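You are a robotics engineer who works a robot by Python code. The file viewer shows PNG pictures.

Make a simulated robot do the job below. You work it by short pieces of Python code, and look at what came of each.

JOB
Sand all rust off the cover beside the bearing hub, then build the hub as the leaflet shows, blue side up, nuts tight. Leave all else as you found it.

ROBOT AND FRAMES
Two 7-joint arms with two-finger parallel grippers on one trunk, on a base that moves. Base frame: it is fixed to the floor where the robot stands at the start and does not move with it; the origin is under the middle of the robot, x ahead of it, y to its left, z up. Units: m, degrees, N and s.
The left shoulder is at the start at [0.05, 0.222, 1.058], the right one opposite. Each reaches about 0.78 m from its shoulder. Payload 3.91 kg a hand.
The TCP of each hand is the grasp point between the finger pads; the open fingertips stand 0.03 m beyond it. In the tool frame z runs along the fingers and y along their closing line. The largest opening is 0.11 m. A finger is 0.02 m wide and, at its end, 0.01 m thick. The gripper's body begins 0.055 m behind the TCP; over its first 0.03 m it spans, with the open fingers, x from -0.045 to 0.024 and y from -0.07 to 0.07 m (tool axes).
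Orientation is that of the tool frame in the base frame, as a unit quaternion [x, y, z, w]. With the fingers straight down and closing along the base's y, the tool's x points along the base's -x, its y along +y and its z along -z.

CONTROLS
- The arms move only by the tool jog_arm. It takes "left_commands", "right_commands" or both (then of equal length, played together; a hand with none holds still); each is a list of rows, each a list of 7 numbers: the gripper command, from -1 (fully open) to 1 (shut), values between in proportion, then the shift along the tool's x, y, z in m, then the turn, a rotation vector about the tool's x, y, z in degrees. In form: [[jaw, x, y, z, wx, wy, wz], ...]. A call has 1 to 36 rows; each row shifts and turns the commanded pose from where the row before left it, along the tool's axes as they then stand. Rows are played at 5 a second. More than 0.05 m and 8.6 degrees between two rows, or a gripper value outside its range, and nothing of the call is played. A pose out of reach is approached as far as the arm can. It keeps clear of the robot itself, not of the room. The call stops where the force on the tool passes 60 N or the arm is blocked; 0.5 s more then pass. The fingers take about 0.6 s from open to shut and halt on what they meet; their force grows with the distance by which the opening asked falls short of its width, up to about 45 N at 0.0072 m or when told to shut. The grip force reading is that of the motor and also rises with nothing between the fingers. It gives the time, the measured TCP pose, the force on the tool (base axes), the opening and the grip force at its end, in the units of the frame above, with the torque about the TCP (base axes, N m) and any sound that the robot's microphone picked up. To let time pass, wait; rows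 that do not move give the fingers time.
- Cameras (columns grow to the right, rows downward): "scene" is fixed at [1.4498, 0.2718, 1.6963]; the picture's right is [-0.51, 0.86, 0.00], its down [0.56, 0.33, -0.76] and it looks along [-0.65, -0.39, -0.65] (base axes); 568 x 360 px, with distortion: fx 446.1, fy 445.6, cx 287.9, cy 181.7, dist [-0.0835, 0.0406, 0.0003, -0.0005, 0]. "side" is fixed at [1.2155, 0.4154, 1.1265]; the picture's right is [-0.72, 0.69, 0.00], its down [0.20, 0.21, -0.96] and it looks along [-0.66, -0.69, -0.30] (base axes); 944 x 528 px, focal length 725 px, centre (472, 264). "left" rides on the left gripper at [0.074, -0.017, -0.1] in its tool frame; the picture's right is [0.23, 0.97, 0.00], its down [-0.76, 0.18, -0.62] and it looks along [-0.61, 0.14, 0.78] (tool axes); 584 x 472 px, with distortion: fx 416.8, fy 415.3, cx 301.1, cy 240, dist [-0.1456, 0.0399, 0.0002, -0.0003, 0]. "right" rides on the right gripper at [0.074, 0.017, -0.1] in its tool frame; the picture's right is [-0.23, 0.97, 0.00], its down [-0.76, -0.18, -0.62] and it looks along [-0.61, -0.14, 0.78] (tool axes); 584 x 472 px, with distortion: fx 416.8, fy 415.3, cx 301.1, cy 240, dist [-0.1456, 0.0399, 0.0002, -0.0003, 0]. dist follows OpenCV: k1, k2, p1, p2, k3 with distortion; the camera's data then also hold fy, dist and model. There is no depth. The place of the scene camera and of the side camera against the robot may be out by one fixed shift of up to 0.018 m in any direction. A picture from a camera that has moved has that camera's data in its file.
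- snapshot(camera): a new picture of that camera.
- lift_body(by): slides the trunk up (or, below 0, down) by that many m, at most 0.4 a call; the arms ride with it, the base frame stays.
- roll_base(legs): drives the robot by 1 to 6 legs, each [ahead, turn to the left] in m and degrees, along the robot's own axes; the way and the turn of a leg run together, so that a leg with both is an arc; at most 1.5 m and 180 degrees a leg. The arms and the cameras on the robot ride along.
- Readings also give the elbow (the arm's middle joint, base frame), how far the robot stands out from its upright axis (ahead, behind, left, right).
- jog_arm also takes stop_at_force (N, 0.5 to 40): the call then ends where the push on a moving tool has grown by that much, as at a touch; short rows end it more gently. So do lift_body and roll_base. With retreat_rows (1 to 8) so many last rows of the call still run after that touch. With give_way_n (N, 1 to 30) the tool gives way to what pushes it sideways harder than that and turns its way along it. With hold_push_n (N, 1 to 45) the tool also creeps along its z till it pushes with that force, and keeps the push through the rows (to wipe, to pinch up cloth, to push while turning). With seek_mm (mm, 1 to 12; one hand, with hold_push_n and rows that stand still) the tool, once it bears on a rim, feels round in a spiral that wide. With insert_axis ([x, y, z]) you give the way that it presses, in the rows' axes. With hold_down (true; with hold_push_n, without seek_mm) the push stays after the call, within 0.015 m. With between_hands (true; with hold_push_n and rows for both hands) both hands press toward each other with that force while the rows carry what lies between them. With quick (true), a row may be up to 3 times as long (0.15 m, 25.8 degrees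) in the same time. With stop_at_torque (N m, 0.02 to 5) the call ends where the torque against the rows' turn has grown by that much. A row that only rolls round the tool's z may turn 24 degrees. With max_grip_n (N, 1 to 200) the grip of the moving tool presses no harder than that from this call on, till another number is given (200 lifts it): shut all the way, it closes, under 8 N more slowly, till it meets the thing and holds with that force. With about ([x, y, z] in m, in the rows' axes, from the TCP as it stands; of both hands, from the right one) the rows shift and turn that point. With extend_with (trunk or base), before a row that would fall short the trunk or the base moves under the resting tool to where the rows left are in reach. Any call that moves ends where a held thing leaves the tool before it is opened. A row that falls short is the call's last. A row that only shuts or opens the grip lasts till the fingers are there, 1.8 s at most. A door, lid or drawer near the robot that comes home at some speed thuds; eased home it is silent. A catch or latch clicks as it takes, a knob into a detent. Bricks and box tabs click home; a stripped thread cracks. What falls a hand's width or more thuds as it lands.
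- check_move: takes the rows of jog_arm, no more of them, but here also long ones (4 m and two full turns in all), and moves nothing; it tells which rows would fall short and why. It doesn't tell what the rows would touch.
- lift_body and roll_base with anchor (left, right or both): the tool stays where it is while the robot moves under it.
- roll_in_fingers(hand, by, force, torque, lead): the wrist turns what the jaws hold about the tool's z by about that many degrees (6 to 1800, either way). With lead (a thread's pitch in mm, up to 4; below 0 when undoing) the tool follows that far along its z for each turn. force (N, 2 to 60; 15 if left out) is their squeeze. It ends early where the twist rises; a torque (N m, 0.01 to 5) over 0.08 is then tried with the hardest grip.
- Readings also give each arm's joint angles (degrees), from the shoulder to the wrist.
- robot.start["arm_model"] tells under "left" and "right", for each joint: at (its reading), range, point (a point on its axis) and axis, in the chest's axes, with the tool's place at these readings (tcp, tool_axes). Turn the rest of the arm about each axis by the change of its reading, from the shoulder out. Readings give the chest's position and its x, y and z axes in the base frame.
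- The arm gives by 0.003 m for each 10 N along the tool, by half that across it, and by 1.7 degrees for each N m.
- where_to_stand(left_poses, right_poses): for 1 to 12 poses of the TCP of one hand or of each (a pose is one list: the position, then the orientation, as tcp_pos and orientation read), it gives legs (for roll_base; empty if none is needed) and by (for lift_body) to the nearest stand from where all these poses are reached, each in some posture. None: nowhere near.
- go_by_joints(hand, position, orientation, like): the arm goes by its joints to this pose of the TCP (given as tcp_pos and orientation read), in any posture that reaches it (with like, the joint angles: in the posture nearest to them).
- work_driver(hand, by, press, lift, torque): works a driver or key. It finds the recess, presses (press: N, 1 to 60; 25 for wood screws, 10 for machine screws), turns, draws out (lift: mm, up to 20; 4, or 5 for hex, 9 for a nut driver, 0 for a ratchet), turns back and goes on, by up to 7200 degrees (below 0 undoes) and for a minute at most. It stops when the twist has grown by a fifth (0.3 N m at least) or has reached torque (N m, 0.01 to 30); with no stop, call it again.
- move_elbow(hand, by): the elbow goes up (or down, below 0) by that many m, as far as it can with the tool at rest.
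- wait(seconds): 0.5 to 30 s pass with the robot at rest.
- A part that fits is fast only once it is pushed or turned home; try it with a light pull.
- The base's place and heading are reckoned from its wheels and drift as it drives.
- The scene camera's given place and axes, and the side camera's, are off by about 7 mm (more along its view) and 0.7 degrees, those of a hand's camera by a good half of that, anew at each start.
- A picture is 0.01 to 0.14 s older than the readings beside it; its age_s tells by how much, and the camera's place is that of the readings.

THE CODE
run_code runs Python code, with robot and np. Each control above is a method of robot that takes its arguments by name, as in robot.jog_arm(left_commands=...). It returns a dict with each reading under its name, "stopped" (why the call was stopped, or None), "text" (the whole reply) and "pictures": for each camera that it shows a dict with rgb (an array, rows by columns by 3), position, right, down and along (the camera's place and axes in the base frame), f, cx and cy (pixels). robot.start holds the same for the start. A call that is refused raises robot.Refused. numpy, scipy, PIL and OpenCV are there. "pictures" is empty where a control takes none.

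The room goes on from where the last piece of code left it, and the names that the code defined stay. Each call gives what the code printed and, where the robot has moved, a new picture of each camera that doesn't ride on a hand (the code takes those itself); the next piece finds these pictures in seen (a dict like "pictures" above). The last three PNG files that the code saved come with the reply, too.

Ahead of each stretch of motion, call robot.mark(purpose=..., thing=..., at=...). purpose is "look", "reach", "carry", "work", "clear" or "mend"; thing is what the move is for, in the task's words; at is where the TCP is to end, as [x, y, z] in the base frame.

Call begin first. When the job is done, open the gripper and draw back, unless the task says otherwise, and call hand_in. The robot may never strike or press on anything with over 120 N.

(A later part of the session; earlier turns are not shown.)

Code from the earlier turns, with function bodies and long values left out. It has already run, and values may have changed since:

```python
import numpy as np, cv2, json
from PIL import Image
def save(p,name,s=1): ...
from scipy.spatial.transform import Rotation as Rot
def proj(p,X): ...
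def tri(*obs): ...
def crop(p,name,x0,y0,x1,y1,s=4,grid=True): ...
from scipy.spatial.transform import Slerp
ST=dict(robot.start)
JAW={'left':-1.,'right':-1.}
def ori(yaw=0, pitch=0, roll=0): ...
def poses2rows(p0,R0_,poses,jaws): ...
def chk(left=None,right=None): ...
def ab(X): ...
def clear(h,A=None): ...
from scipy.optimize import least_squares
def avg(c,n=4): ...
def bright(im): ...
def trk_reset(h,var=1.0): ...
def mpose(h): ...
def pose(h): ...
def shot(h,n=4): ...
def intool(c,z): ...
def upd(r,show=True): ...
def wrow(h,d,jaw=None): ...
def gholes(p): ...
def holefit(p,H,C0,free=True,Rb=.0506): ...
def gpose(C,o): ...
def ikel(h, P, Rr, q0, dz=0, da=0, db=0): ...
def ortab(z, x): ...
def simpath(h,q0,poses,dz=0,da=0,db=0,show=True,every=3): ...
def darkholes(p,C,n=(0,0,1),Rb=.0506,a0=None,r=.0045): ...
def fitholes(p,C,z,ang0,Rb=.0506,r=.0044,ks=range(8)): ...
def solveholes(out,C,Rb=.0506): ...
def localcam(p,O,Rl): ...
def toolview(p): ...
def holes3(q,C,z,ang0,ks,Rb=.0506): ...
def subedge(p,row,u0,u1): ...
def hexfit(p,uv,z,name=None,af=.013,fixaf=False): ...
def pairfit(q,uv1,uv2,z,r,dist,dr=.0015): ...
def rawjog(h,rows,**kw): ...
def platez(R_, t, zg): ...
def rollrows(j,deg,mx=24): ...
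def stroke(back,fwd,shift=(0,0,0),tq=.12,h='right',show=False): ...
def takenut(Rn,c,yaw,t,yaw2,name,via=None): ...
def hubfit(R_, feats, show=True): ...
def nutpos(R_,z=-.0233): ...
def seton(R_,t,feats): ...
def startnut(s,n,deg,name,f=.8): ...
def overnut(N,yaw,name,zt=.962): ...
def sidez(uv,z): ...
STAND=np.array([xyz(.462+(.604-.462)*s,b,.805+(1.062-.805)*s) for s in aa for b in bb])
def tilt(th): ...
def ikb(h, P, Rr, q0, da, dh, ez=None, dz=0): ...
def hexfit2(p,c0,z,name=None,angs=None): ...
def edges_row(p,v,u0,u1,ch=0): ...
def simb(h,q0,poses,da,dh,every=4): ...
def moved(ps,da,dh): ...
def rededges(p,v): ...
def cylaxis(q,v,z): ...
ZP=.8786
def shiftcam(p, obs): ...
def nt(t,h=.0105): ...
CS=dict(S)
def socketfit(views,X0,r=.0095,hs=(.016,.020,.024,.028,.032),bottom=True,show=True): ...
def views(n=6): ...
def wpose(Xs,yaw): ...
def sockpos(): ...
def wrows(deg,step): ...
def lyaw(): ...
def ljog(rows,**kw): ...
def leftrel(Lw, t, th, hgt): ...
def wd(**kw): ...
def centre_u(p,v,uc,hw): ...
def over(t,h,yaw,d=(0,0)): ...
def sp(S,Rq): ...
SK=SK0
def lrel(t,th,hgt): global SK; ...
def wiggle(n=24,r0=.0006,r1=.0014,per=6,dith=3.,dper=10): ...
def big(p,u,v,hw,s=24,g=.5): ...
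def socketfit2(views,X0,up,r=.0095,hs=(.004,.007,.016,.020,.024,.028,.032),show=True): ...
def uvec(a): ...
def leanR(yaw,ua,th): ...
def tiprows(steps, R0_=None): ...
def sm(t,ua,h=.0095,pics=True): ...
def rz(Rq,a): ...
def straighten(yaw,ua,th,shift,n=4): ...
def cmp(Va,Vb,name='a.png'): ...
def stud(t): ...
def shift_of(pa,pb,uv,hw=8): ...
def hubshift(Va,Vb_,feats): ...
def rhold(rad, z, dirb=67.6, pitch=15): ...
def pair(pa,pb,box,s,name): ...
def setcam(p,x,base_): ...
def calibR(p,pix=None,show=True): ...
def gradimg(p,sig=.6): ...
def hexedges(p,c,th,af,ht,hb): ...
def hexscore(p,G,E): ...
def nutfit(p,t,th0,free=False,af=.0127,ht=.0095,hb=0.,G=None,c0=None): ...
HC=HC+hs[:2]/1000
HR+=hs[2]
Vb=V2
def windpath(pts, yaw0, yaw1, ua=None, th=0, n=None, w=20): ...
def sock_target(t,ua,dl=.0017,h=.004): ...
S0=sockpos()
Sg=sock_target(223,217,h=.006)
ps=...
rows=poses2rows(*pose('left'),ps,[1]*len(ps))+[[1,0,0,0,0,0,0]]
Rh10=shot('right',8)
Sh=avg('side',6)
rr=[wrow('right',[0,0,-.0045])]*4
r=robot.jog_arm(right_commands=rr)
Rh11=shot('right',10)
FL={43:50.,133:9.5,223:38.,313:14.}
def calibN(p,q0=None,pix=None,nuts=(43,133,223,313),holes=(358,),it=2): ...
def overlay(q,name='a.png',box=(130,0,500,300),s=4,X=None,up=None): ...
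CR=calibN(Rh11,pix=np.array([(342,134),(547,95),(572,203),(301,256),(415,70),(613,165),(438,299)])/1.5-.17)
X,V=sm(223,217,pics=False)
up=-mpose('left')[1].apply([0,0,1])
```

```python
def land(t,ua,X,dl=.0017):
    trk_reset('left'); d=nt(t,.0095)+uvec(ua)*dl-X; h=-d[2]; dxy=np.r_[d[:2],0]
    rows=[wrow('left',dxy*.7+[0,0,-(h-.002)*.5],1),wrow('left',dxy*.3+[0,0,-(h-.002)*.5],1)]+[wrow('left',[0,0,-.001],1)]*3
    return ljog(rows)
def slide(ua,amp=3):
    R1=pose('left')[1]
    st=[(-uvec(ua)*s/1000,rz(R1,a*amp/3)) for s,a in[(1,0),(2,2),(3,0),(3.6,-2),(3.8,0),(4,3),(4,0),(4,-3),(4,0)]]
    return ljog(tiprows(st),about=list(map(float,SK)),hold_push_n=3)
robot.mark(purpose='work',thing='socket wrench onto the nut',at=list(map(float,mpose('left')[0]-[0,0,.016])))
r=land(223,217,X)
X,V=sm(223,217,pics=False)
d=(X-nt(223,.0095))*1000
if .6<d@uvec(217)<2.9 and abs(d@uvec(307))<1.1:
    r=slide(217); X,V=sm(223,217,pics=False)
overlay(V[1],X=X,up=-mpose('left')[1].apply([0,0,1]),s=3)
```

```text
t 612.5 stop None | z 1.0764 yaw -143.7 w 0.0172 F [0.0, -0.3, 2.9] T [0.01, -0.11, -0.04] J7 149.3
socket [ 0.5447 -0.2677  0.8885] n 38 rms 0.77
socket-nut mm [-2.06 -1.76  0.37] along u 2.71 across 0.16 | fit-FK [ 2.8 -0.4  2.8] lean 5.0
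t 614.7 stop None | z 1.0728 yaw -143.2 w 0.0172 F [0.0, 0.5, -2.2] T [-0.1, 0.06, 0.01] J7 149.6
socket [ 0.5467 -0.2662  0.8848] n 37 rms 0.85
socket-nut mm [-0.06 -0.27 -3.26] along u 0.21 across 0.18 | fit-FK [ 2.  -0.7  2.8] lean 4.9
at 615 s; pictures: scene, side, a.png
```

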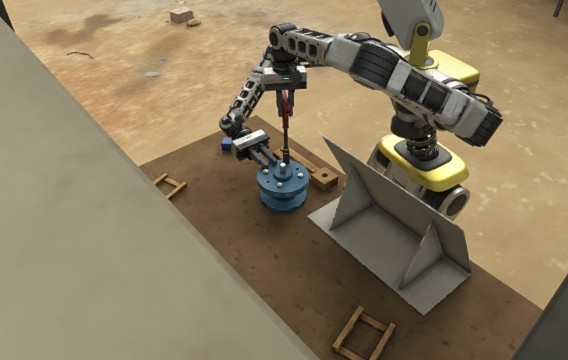

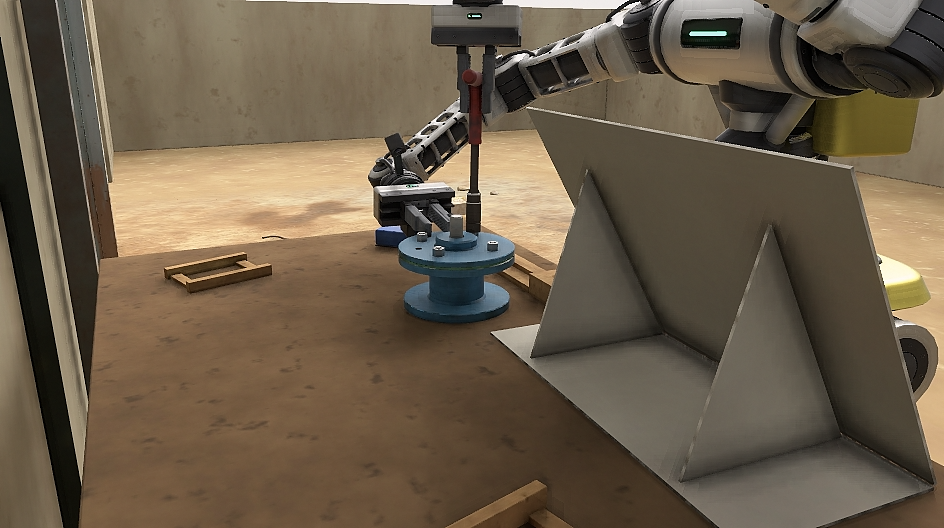

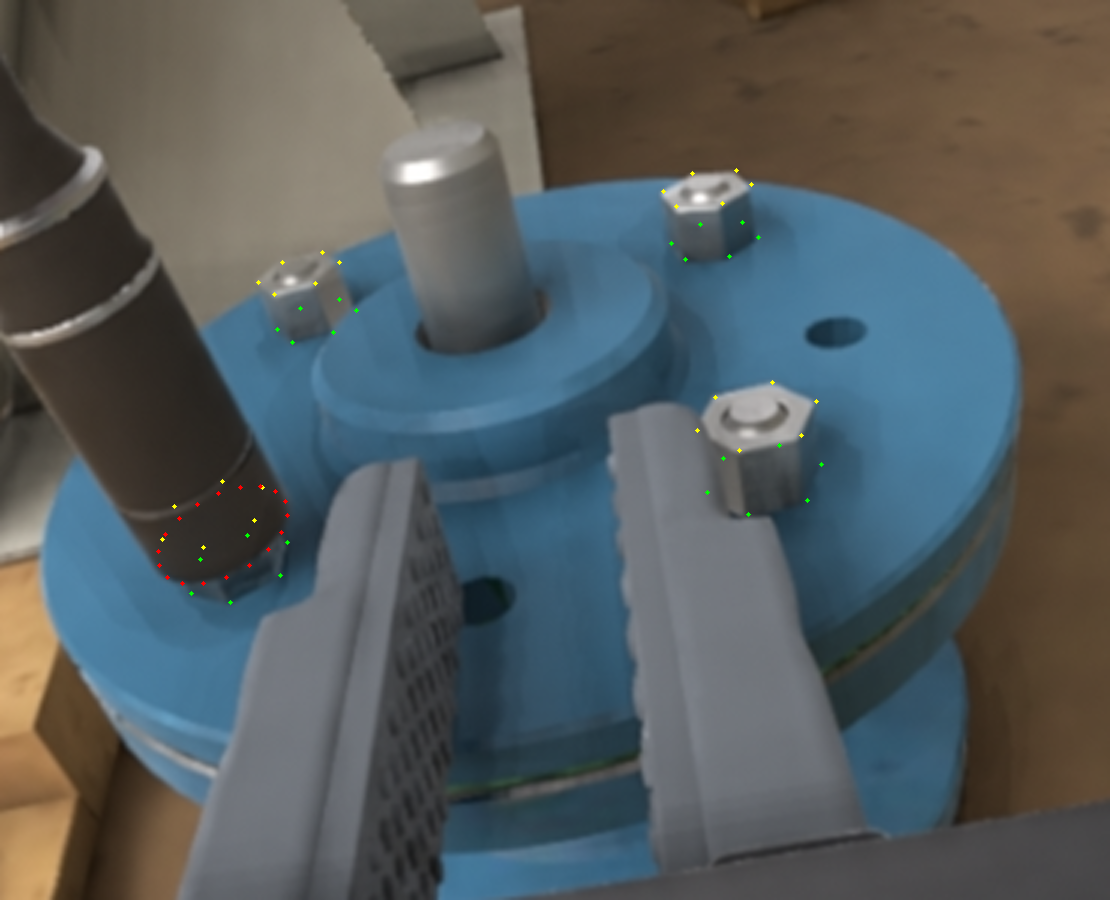

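```python
def upright(t,X,depth=.007,n=3):
    trk_reset('left'); Ra=pose('left')[1]; yw=lyaw(); sl=Slerp([0,1],Rot.concatenate([Ra,ori(yw)]))
    T=np.array(ST['left_ft_torque']); Fl=np.array([-T[1],T[0],0])/.1915   # side force on the socket
    dz=(nt(t,.0095)[2]-depth)-X[2]
    return ljog(tiprows([((Fl*.001+[0,0,dz])*(i+1)/n,sl((i+1)/n)) for i in range(n)],Ra),about=list(map(float,SK)))
def trows(deg,step): 
    n=int(np.ceil(abs(deg)/step)); return [[1,0,0,.00125*deg/n/360,0,0,deg/n]]*n
r=upright(223,X); X,V=sm(223,217,pics=False)
robot.mark(purpose='work',thing='tighten the nut',at=list(map(float,mpose('left')[0])))
r=ljog(trows(180,6),stop_at_torque=.5); print(clear('left'),ST['right_contact_force'])
Ra1=shot('right',8); crop(bright(Ra1['rgb']),'a.png',160,130,250,220,10)
```

```text
t 615.8 stop None | z 1.0715 yaw -143.4 w 0.0172 F [-1.4, -0.9, -1.7] T [-0.14, 0.15, -0.01] J7 149.1
socket [ 0.5465 -0.2671  0.8822] n 38 rms 0.95
socket-nut mm [-0.25 -1.18 -5.88] along u 0.91 across 0.79 | fit-FK [ 2.5 -0.7  2.2] lean 0.5
STOP: stopped in row 15 (left hand): the torque grew by the amount asked; the commanded pose is now the measured one
t 620.4 stop stopped in row 15 (left hand): the torque grew by the amount asked; the commanded pose is now the measured one | z 1.0692 yaw 140.2 w 0.0173 F [-0.4, 0.3, -3.2] T [0.0, 0.09, -0.01] J7 76.5
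[0.169, 0.193, 0.146] [-0.3, -0.3, 0.8]
at 620 s; pictures: scene, side, a.png
```

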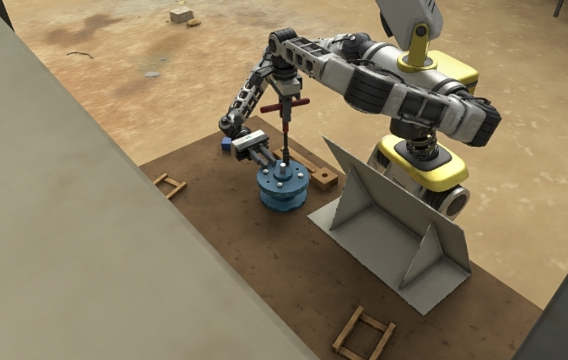

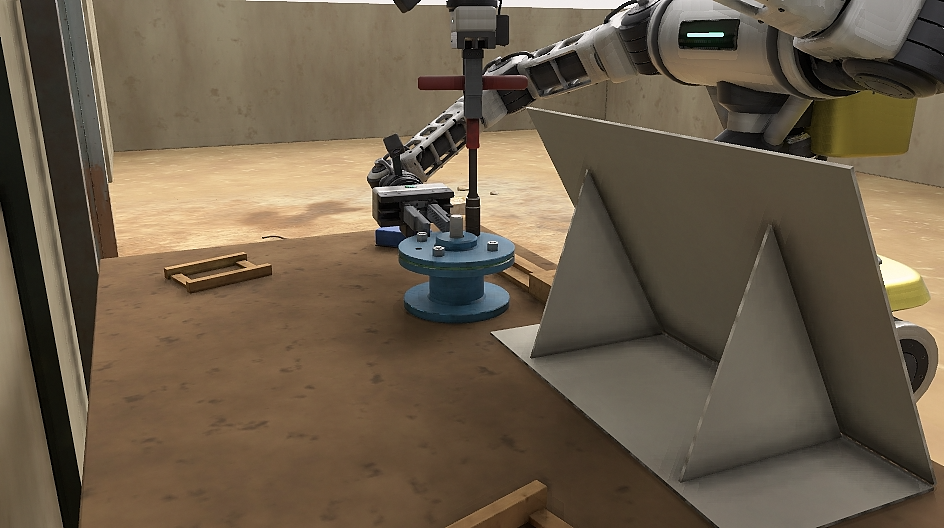

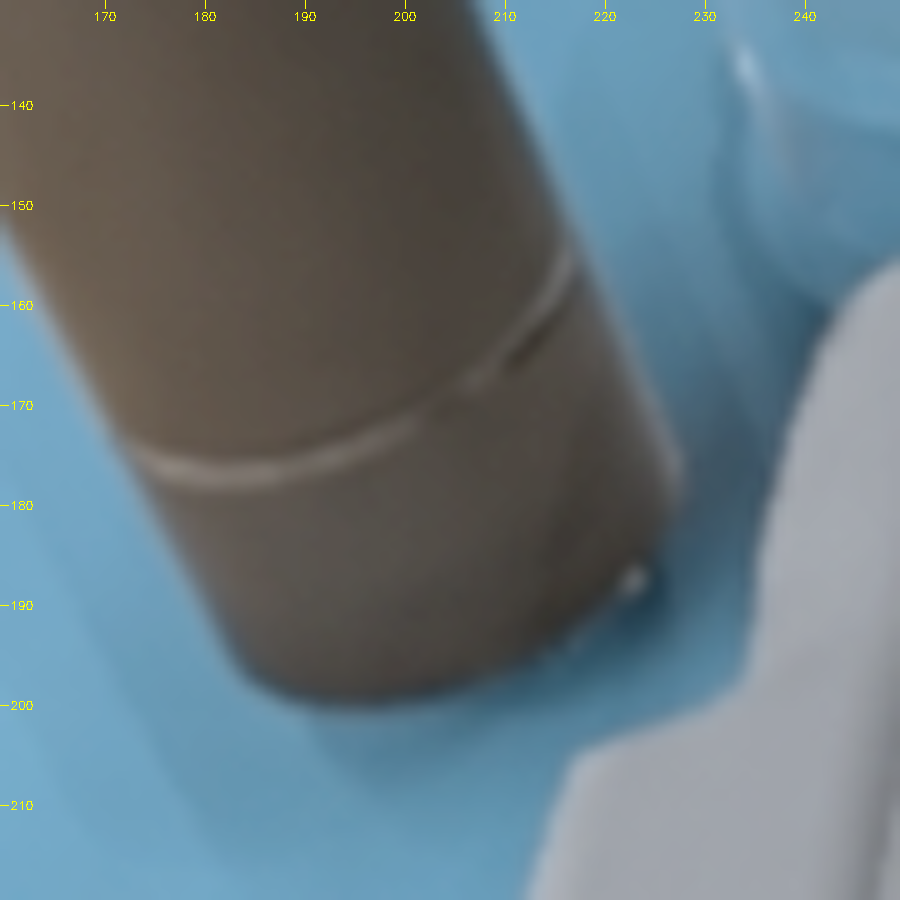

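```python
trk_reset('right'); Pr,Rr_=mpose('right'); pit=np.degrees(np.arcsin(-Rr_.apply([0,0,1])[2])); print('pitch',pit,Pr)
robot.mark(purpose='work',thing='hold the hub down',at=list(map(float,Pr)))
dn=Rr_.inv().apply([0,0,-1]); print(dn)
try:
    r=robot.jog_arm(right_commands=[[JAW['right'],0,0,0,0,0,0]]*4,hold_push_n=38,hold_down=True,insert_axis=list(map(float,dn))); upd(r,False); trk_reset('right'); print(r['text'])
except robot.Refused as e: print('refused',e)
```

```text
pitch 6.43284336347429 [ 0.5699 -0.3243  0.8948]
[-0.99369266 -0.00471775  0.11203857]
time: 621.3
left_tcp_pos: [0.5447, -0.2666, 1.0692]
left_orientation: [0.941, -0.34, -0.001, -0.004]
left_contact_force: [-1.4, -0.4, -2.7]
left_mean force: [-0.26, -0.12, -2.63]
left_ft_torque: [-0.03, 0.08, 0.04]
left_gripper_width: 0.0172
left_grasp_force: 44.5
left_joint angles: [113.5, -13.9, -92.5, 73.4, -65.5, 89.4, 76.7]
left_elbow: [0.6575, -0.0022, 1.255]
right_tcp_pos: [0.5714, -0.324, 0.8932]
right_orientation: [0.604, 0.418, 0.567, -0.373]
right_contact_force: [-2.9, -0.9, 37.2]
right_mean force: [-0.75, -0.28, 19.83]
right_still pressing with: 38
right_ft_torque: [0.91, -0.15, 0.05]
right_gripper_width: 0.0206
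right_grasp_force: 0.7
right_joint angles: [57.5, 59.5, -89.9, 82.1, -8.5, 71.9, -120.9]
right_elbow: [0.2541, -0.4641, 1.0538]
right joints allow a turn about the tool's z of: [310.0, -60.0]
trunk travel left (down, up): [-0.385, 0.097]
robot x, y, heading: [0.3231, 0.0384, -30.0]
stands out: [0.472, 0.293, 0.293, 0.526]
chest position: [0.3221, 0.0401, 1.1441]
chest axes: [[0.8669, -0.4984, 0.0024], [0.4984, 0.8669, -0.0007], [-0.0017, 0.0018, 1.0]]
stops so far: 1
at 621 s; pictures: scene, side
```

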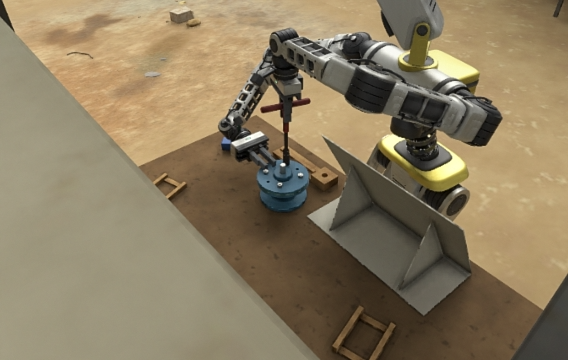

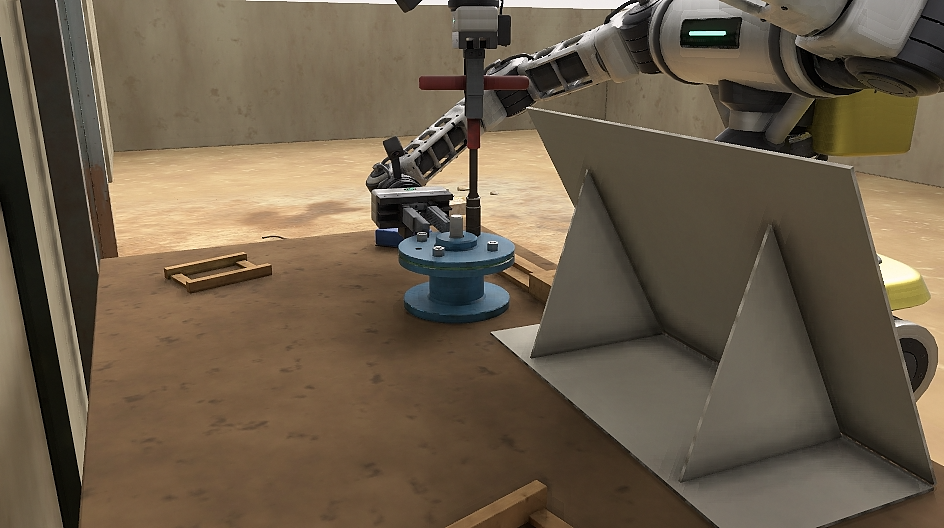

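```python
robot.mark(purpose='work',thing='tighten the nut',at=list(map(float,mpose('left')[0])))
r=ljog([[1,0,0,-.001,0,0,5]]+trows(150,5),stop_at_torque=1.1); print(clear('left'),ST['right_contact_force'],r.get('right_still pressing with'))
Ra2=shot('right',8); save(Ra2,'a.png',1.5)
```

```text
STOP: stopped in row 19 (left hand): the torque grew by the amount asked; the commanded pose is now the measured one
t 626.2 stop stopped in row 19 (left hand): the torque grew by the amount asked; the commanded pose is now the measured one | z 1.0698 yaw 58.6 w 0.0175 F [-0.1, 2.4, -3.9] T [-0.08, 0.06, 0.69] J7 -3.0
[0.153, 0.171, 0.144] [-3.0, -0.8, 36.4] 38
at 626 s; pictures: scene, side, a.png
```

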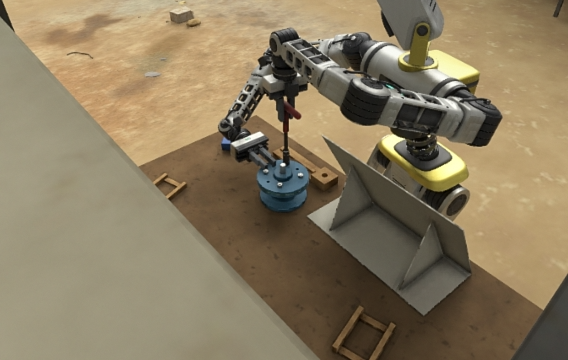

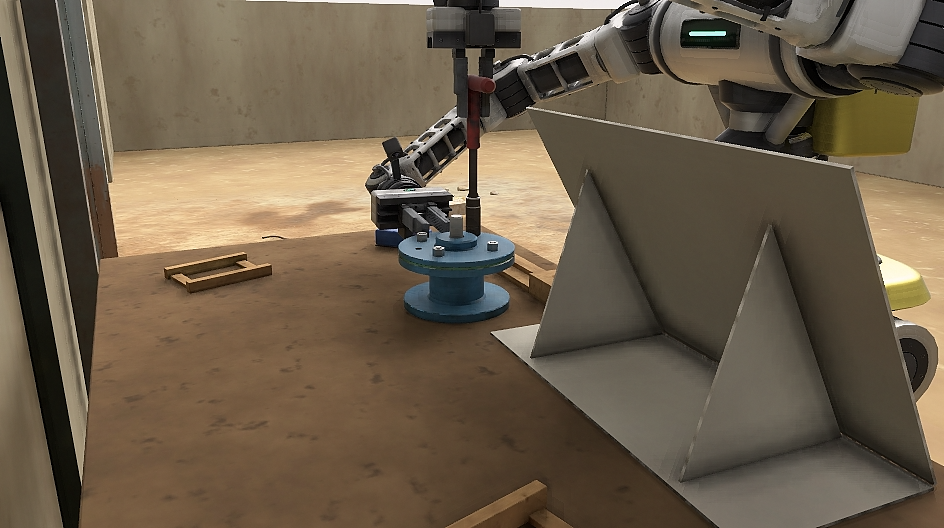

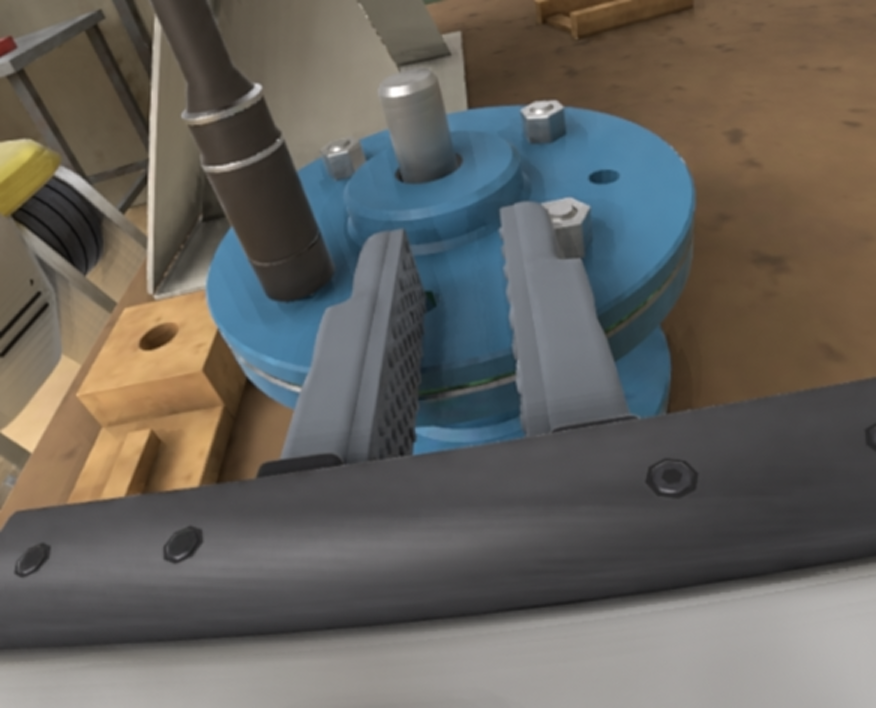

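```python
r=ljog(trows(140,5),stop_at_torque=1.1); print(clear('left'),ST['right_contact_force'],r.get('right_still pressing with'))
Ra3=shot('right',8); pair(Ra2,Ra3,(130,0,500,300),2,'a.png'); Lw=shot('left'); save(Lw,'b.png')
```

```text
STOP: stopped in row 6 (left hand): the torque grew by the amount asked; the commanded pose is now the measured one
t 629.1 stop stopped in row 6 (left hand): the torque grew by the amount asked; the commanded pose is now the measured one | z 1.07 yaw 37.6 w 0.0253 F [-0.6, 0.1, -2.5] T [-0.01, -0.02, 0.98] J7 -23.7
[0.149, 0.166, 0.144] [-2.7, -2.0, 38.9] 38
at 629 s; pictures: scene, side, a.png, b.png
```

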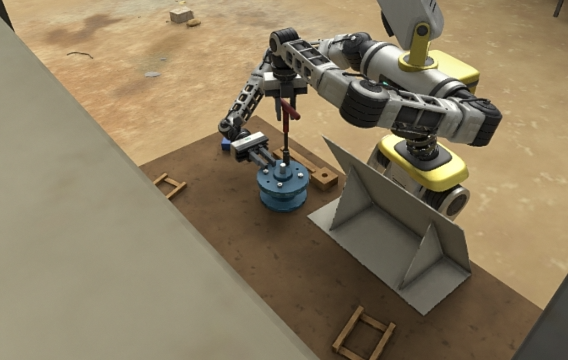

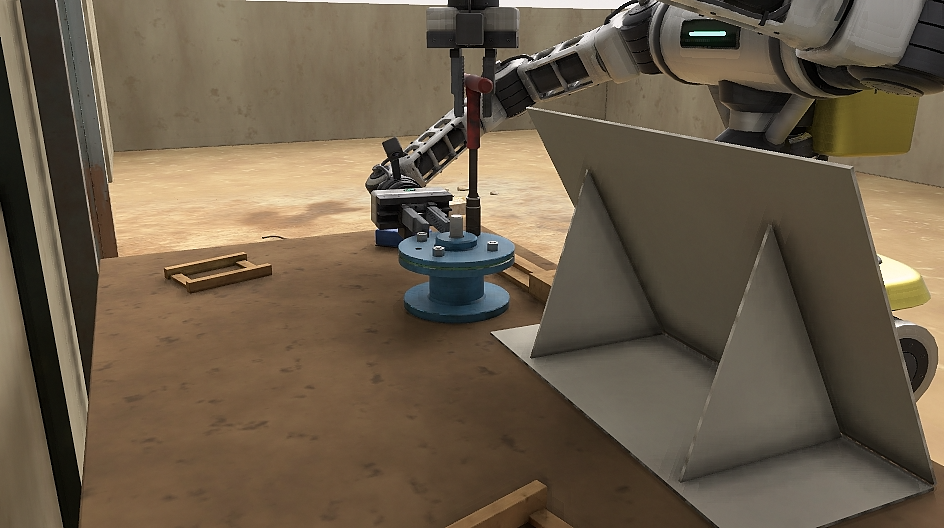

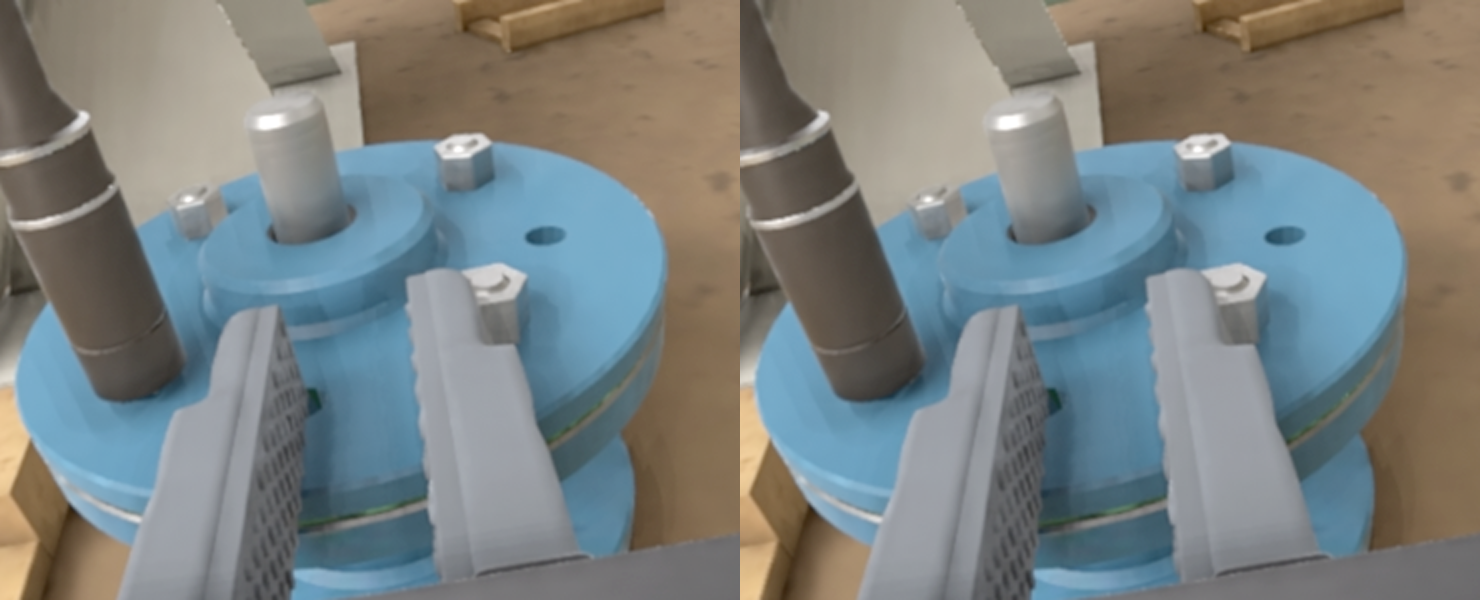

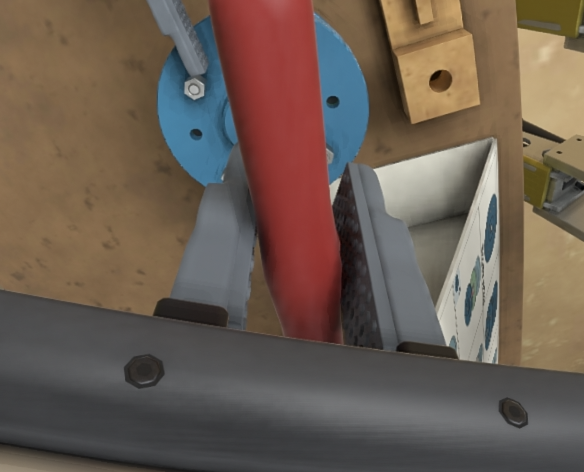

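```python
Pr,Rr_=mpose('right'); w=ST['right_gripper_width']
for x in(-.01,.01):
    for s in(-1,1):
        c=Pr+Rr_.apply([x,s*(w/2+.01),.03]); print(x,s,c.round(4),[round(np.linalg.norm(c[:2]-stud(t)),4) for t in(223,313)])
print('dir',np.degrees(np.arctan2(*Rr_.apply([0,0,1])[1::-1])),'pitch',np.degrees(np.arcsin(-Rr_.apply([0,0,1])[2])))
V2=views(6); hs=hubshift(Vb,V2,[(0,nt(t,.006)) for t in(133,313)]+[(0,nt(358,0)),(0,np.r_[HC,.912])])
print([ (t,ab(nt(t)).round(3)) for t in(133,313)])
sc=avg('scene',4); print(tri((CS,(527,107.5)),(sc,(322.5,136))))
crop(sc,'a.png',270,90,380,220,7)
d=np.linalg.norm(STAND[:,:2]-stud(133),axis=1); m=STAND[:,2]>1.03; i=np.argmin(np.where(m,d,9)); print(STAND[i].round(3),d[i])
```

```text
-0.01 -1 [ 0.5638 -0.2896  0.8804] [np.float64(0.0291), np.float64(0.0487)]
-0.01 1 [ 0.6015 -0.3046  0.8813] [np.float64(0.067), np.float64(0.0143)]
0.01 -1 [ 0.5639 -0.2882  0.9004] [np.float64(0.028), np.float64(0.0488)]
0.01 1 [ 0.6016 -0.3032  0.9012] [np.float64(0.0662), np.float64(0.0133)]
dir 68.2816966861339 pitch 3.964148083248321
hub shift mm, deg [ 0.1   0.02 -0.24] res [ 0.   0.   0.  -0.   0.1 -0.  -0.1  0. ]
[(133, array([0.61 , 0.013, 0.889])), (313, array([ 0.677, -0.063,  0.889]))]
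(array([ 0.6098, -0.1216,  1.0608]), [array([-4.2,  2. ]), array([ 1.8, -0.9])])
[ 0.596 -0.131  1.062] 0.07250578319845662
at 629 s; pictures: a.png
```

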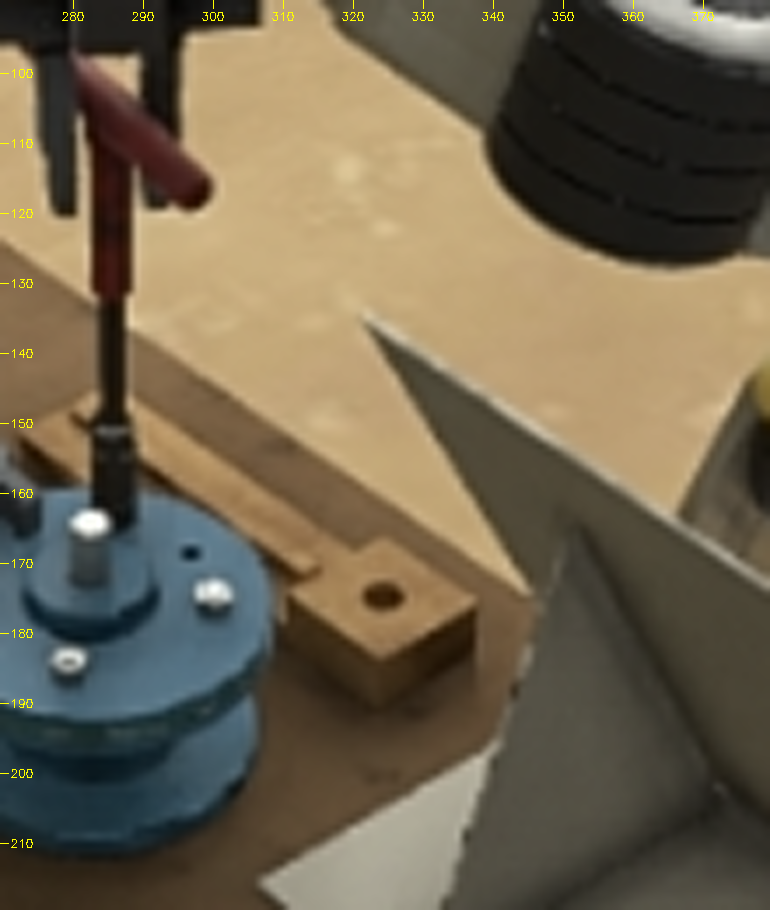

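```python
HC=HC+hs[:2]/1000; HR+=hs[2]; Vb=V2
def transfer(back,t1,yaw1,ua,zmid,h=.006):
    trk_reset('left'); P,Rr=pose('left'); y0=lyaw(); nb=int(np.ceil(back/8.4))
    ps=[(P,rz(Rr,-back*(i+1)/nb)) for i in range(nb)]; y0+=back
    S0=sockpos(); ps+=[sp(S0+[0,0,.005],ori(y0)),sp(S0+[0,0,.012],ori(y0))]
    S1=S0+[0,0,.012]; Sg=sock_target(t1,ua,h=h)
    mid=[[*(S1[:2]*.85+Sg[:2]*.15),S1[2]*.3+zmid*.7],[*(S1[:2]*.5+Sg[:2]*.5),zmid],[*(S1[:2]*.12+Sg[:2]*.88),Sg[2]*.35+zmid*.65]]
    return ps,[S1,*mid,Sg],y0
FKO=np.array([.0022,.0005,.002])
ps,pts,y0=transfer(25,133,128,248,.906)
ps+=windpath(pts,y0,128,248,5,w=7.3)
rows=poses2rows(*pose('left'),ps,[1]*len(ps)); rr=np.array(rows); print(len(rows),np.linalg.norm(rr[:,4:],axis=1).max())
print(np.round([p[0]+p[1].apply(SK) for p in ps],3)); chk(left=rows)
print(simpath('left',ST['left_joint angles'],ps+[(ps[-1][0]+uvec(68)*.017-[0,0,.014],ori(y)) for y in range(128,-45,-15)],every=4)[1:])
```

```text
15 8.333333333333341
[[ 0.546 -0.266  0.879]
 [ 0.546 -0.266  0.879]
 [ 0.546 -0.266  0.879]
 [ 0.546 -0.266  0.884]
 [ 0.546 -0.266  0.891]
 [ 0.547 -0.264  0.894]
 [ 0.549 -0.258  0.901]
 [ 0.552 -0.251  0.903]
 [ 0.556 -0.243  0.905]
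 [ 0.559 -0.235  0.906]
 [ 0.563 -0.226  0.905]
 [ 0.567 -0.218  0.904]
 [ 0.57  -0.211  0.901]
 [ 0.572 -0.205  0.896]
 [ 0.573 -0.203  0.892]]
every row is in reach
    3 [108. -14. -86.  73. -73.  95.   1.] 0.0 elb [0.62 0.23 1.23] [0.155, 0.174, 0.145]
    7 [111. -11. -85.  76. -70.  96.  19.] 0.0 elb [0.63 0.24 1.25] [0.165, 0.19, 0.132]
    11 [114.  -5. -88.  83. -66.  94.  49.] 0.0 elb [0.63 0.27 1.26] [0.172, 0.204, 0.103]
    15 [113.   0. -92.  92. -66.  88.  68.] 0.0 elb [0.64 0.3  1.26] [0.168, 0.198, 0.075]
    19 [108.   0. -86.  92. -72.  93.  10.] 0.0 elb [0.65 0.3  1.24] [0.152, 0.182, 0.075]
    23 [104.  -0. -82.  92. -76.  97. -48.] 0.0 elb [0.65 0.29 1.22] [0.138, 0.164, 0.075]
    26 [101.  -1. -80.  92. -78. 100. -93.] 0.0 elb [0.66 0.29 1.21] [0.129, 0.153, 0.075]
(array([0.129, 0.153, 0.075]), np.float64(8.5), 0)
at 629 s; pictures: scene, side
```

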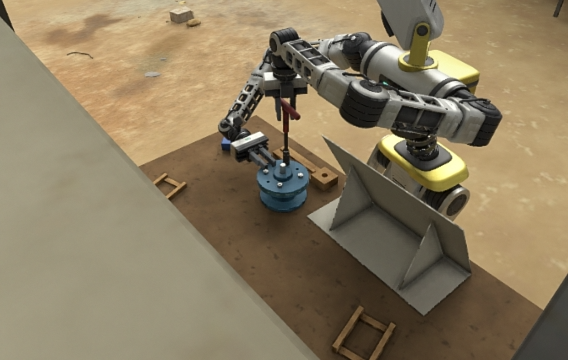

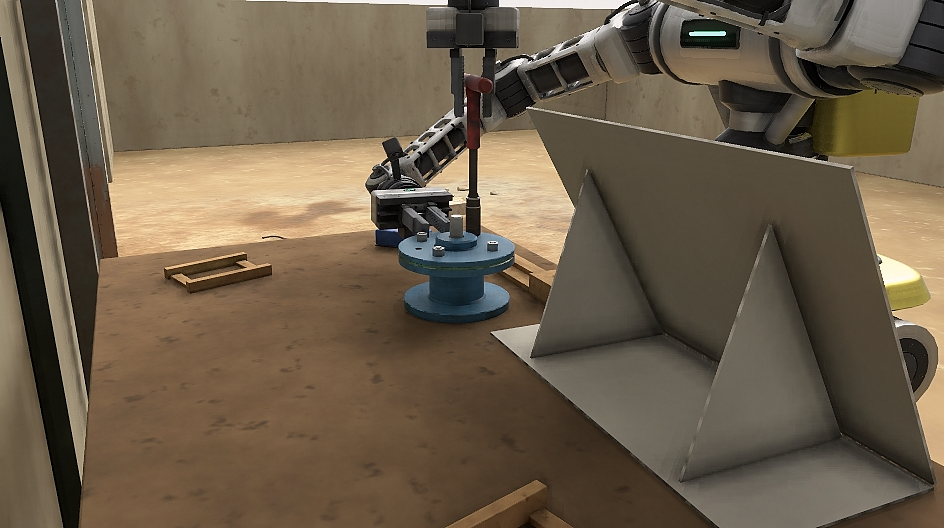

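```python
rows=rows[:3]+[[1,0,0,0,0,0,0]]+rows[3:]
robot.mark(purpose='carry',thing='socket wrench to the third nut',at=list(map(float,ps[-1][0])))
r=ljog(rows); print(clear('left'),ST['right_contact_force'],r.get('right_still pressing with'))
Rb1=shot('right',10); save(Rb1,'a.png',1.5); Lw=shot('left'); save(Lw,'b.png')
```

```text
t 633.4 stop None | z 1.0824 yaw 126.6 w 0.0172 F [0.5, -0.2, -2.1] T [-0.05, 0.0, -0.02] J7 64.3
[0.173, 0.205, 0.094] [-2.3, -0.4, 37.9] 38
at 633 s; pictures: scene, side, a.png, b.png
```

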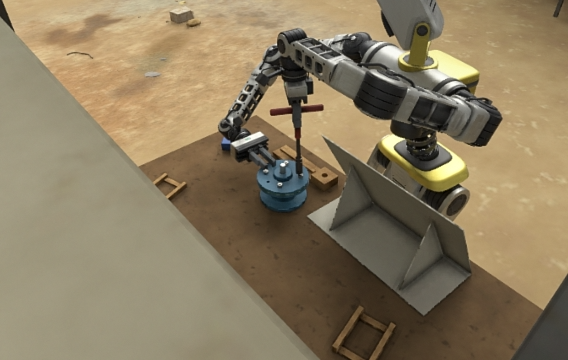

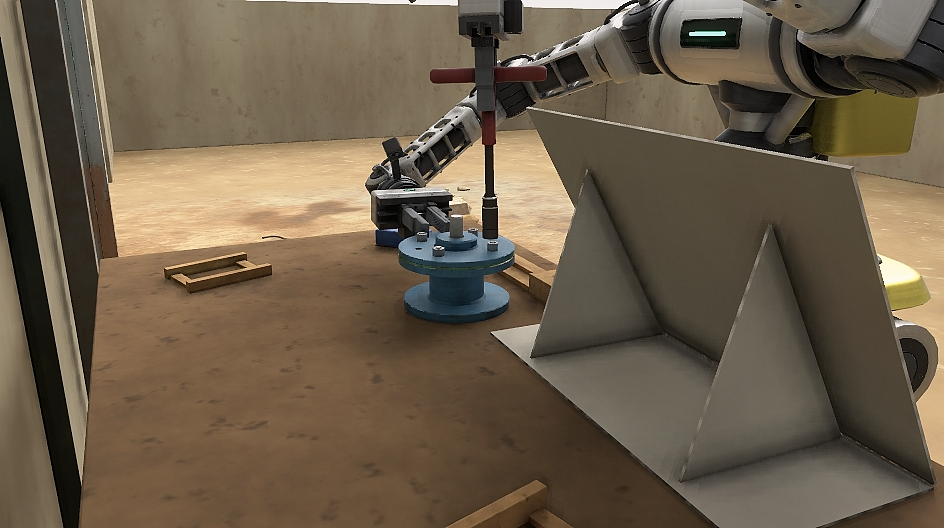

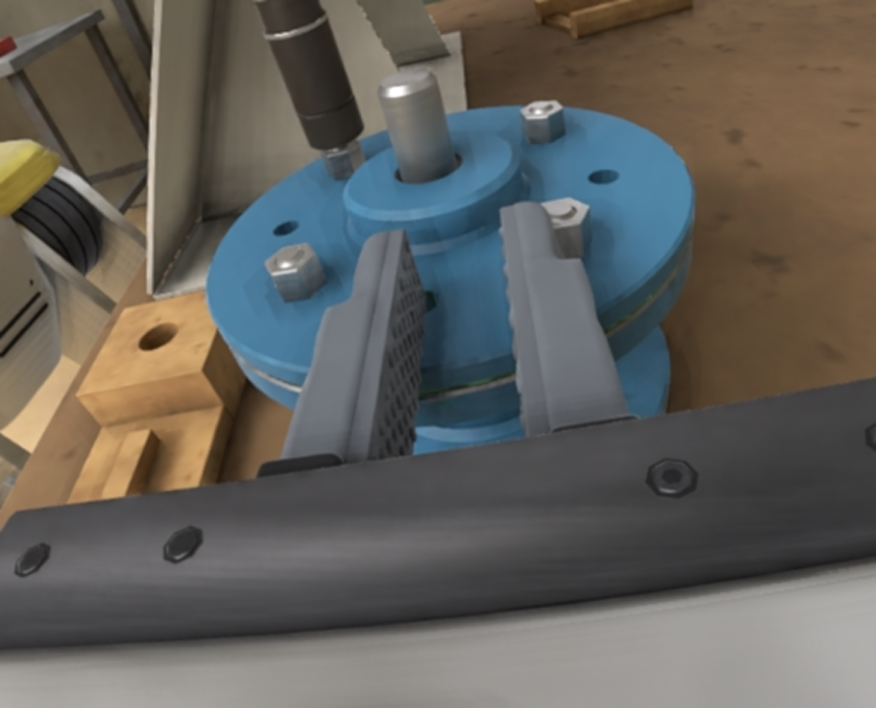

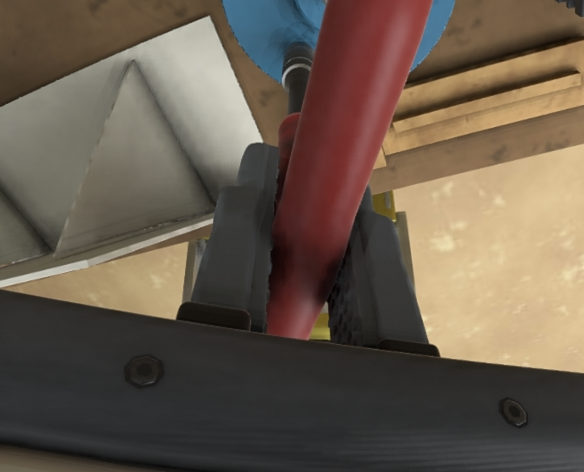

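```python
print([shift_of(Ra3,Rb1,uv,9).round(2) for uv in[(362,80),(402,118),(272,60)]])
mix=dict(Rb1); im=np.array(Rb1['rgb']).copy(); im[70:130,205:255]=np.asarray(Ra3['rgb'])[70:130,205:255]; mix['rgb']=im
FL.update({223:5.,43:48.6,133:9.3,313:11.5})
q=calibN(mix,q0=CR,pix=np.array([(338,146),(541,108),(560,209),(291,252),(408,79),(603,177),(415,301)])/1.5-.17,nuts=(43,133,223),it=2)
CR=q
X,V=sm(133,248,pics=False); up=-mpose('left')[1].apply([0,0,1])
overlay(q,'a.png',s=3); overlay(V[1],'b.png',(180,10,280,130),8,X,up); overlay(V[0],'c.png',(400,190,520,275),9,X,up)
```

```text
[array([-0.13,  0.04]), array([-0.08, -0.  ]), array([-0.25,  0.07])]
pnp [ 0.0011 -0.0068 -0.0075  0.0546 -0.0439  0.0109] [ 1.8 -0.4  0.6  0.5 -1.7  0.5 -2.4  0.2 -1.7 -1.  -0.5  0.9  4.1 -0.5]
43 d mm [2.04 4.5 ] flats 39.6 score 23.6 
133 d mm [0.42 0.43] flats 55.7 score 12.1 
223 d mm [-0.27  0.29] flats 7.0 score 17.4 
[ 0.0032 -0.0011 -0.001   0.0065  0.0238  0.0067] [ 0.1  0.1 -0.4 -0.   0.2 -0.   0.6 -0.2 -0.2]
43 d mm [-0.36 -0.26] flats 40.7 score 25.5 
133 d mm [0.25 0.07] flats 54.8 score 12.3 
223 d mm [-0.03  0.08] flats 7.0 score 17.0 
[ 0.0008 -0.0008  0.0009 -0.0025  0.0001  0.0045] [ 0.1 -0.  -0.2  0.1  0.  -0.1  0.2 -0.2  0.2]
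socket [ 0.576  -0.204   0.8941] n 38 rms 0.91
socket-nut mm [-0.2  -3.5   6.01] along u 3.32 across 1.12 | fit-FK [ 1.1 -0.2  2.5] lean 5.1
at 633 s; pictures: a.png, b.png, c.png
```

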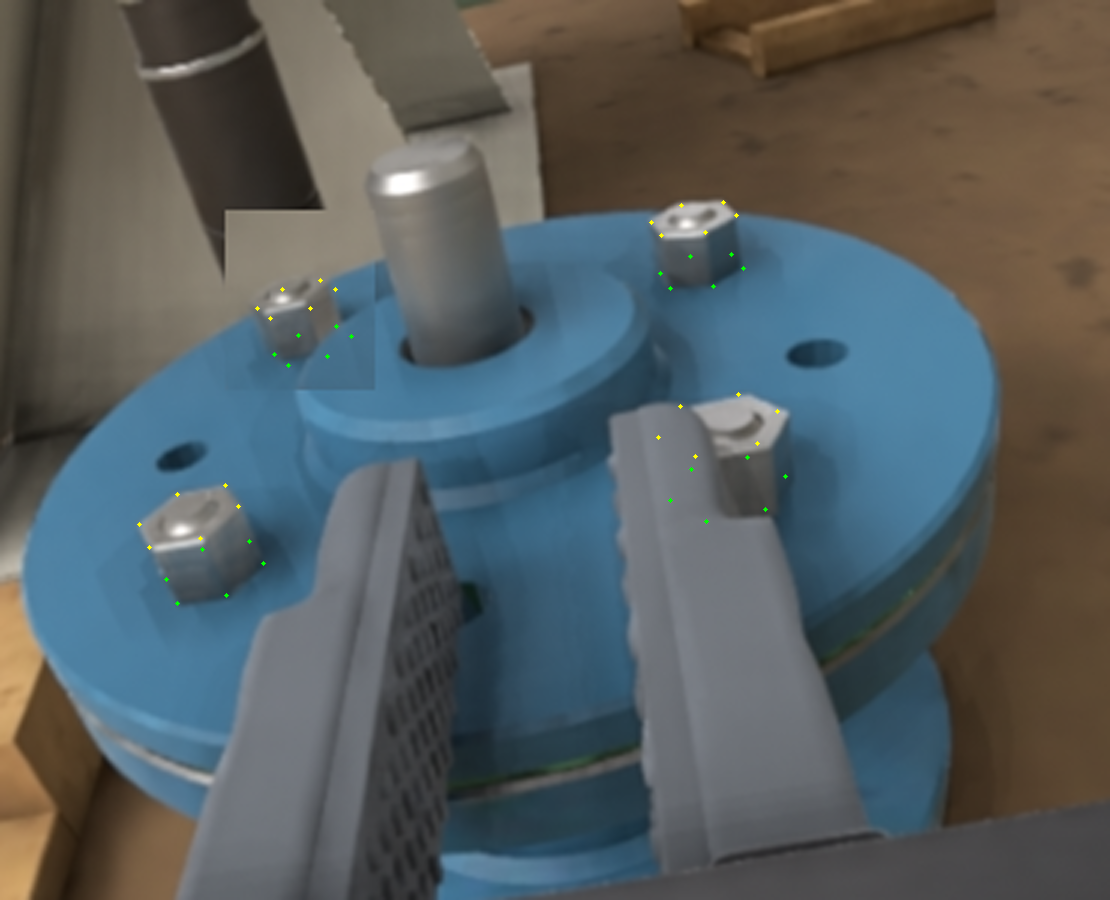

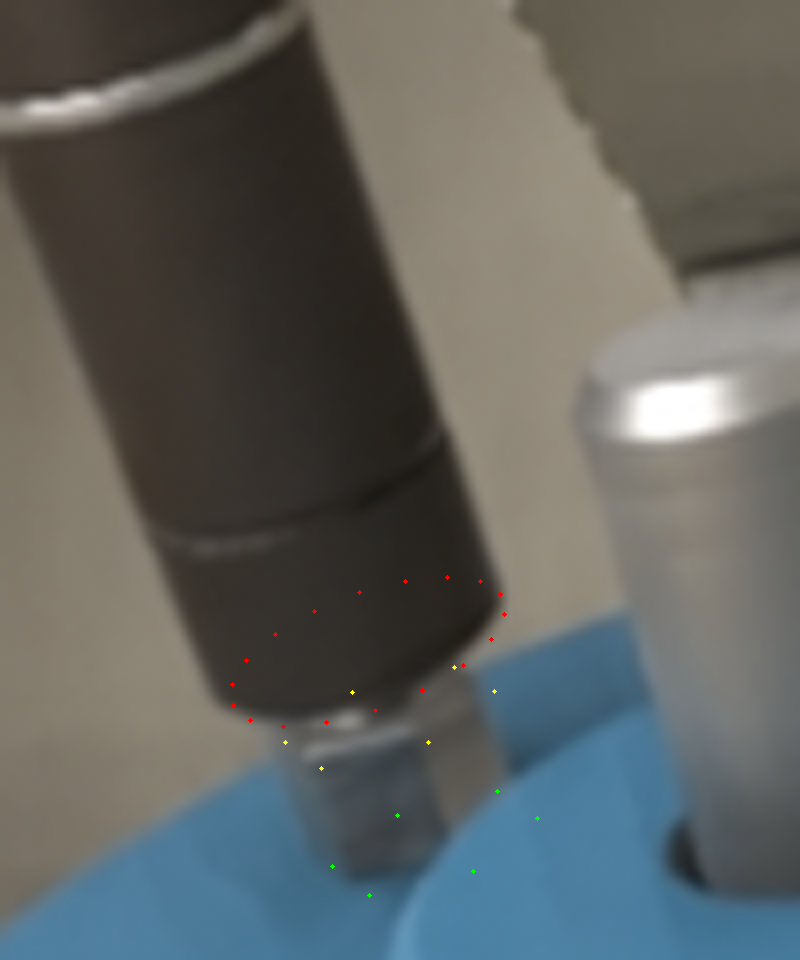

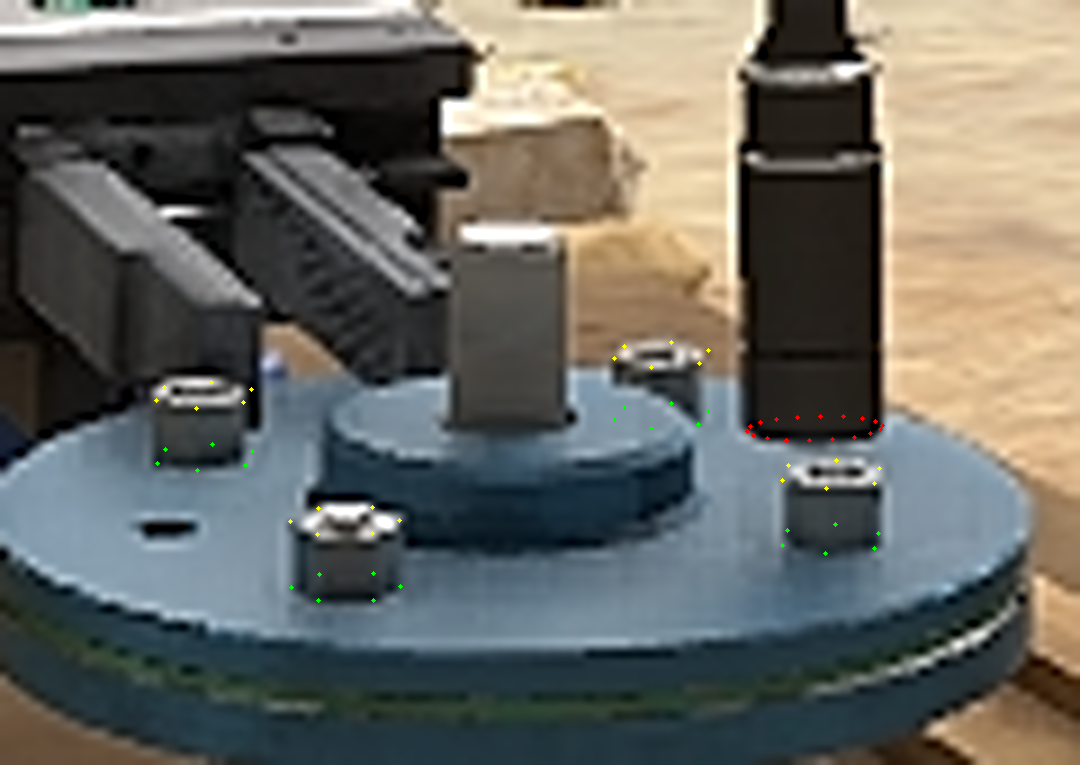

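```python
def crops(p,boxes,s,name):
    ims=[]
    for b in boxes:
        crop(p,'t.png',*b,s); ims.append(np.array(Image.open('t.png')))
    save(np.vstack([np.hstack(ims[:2]),np.hstack(ims[2:])]),name)
crops(mix,[(203,82,253,127),(337,58,387,103),(170,158,220,203),(350,128,400,173)],16,'a.png')
```

```text
at 633 s; pictures: t.png, a.png
```

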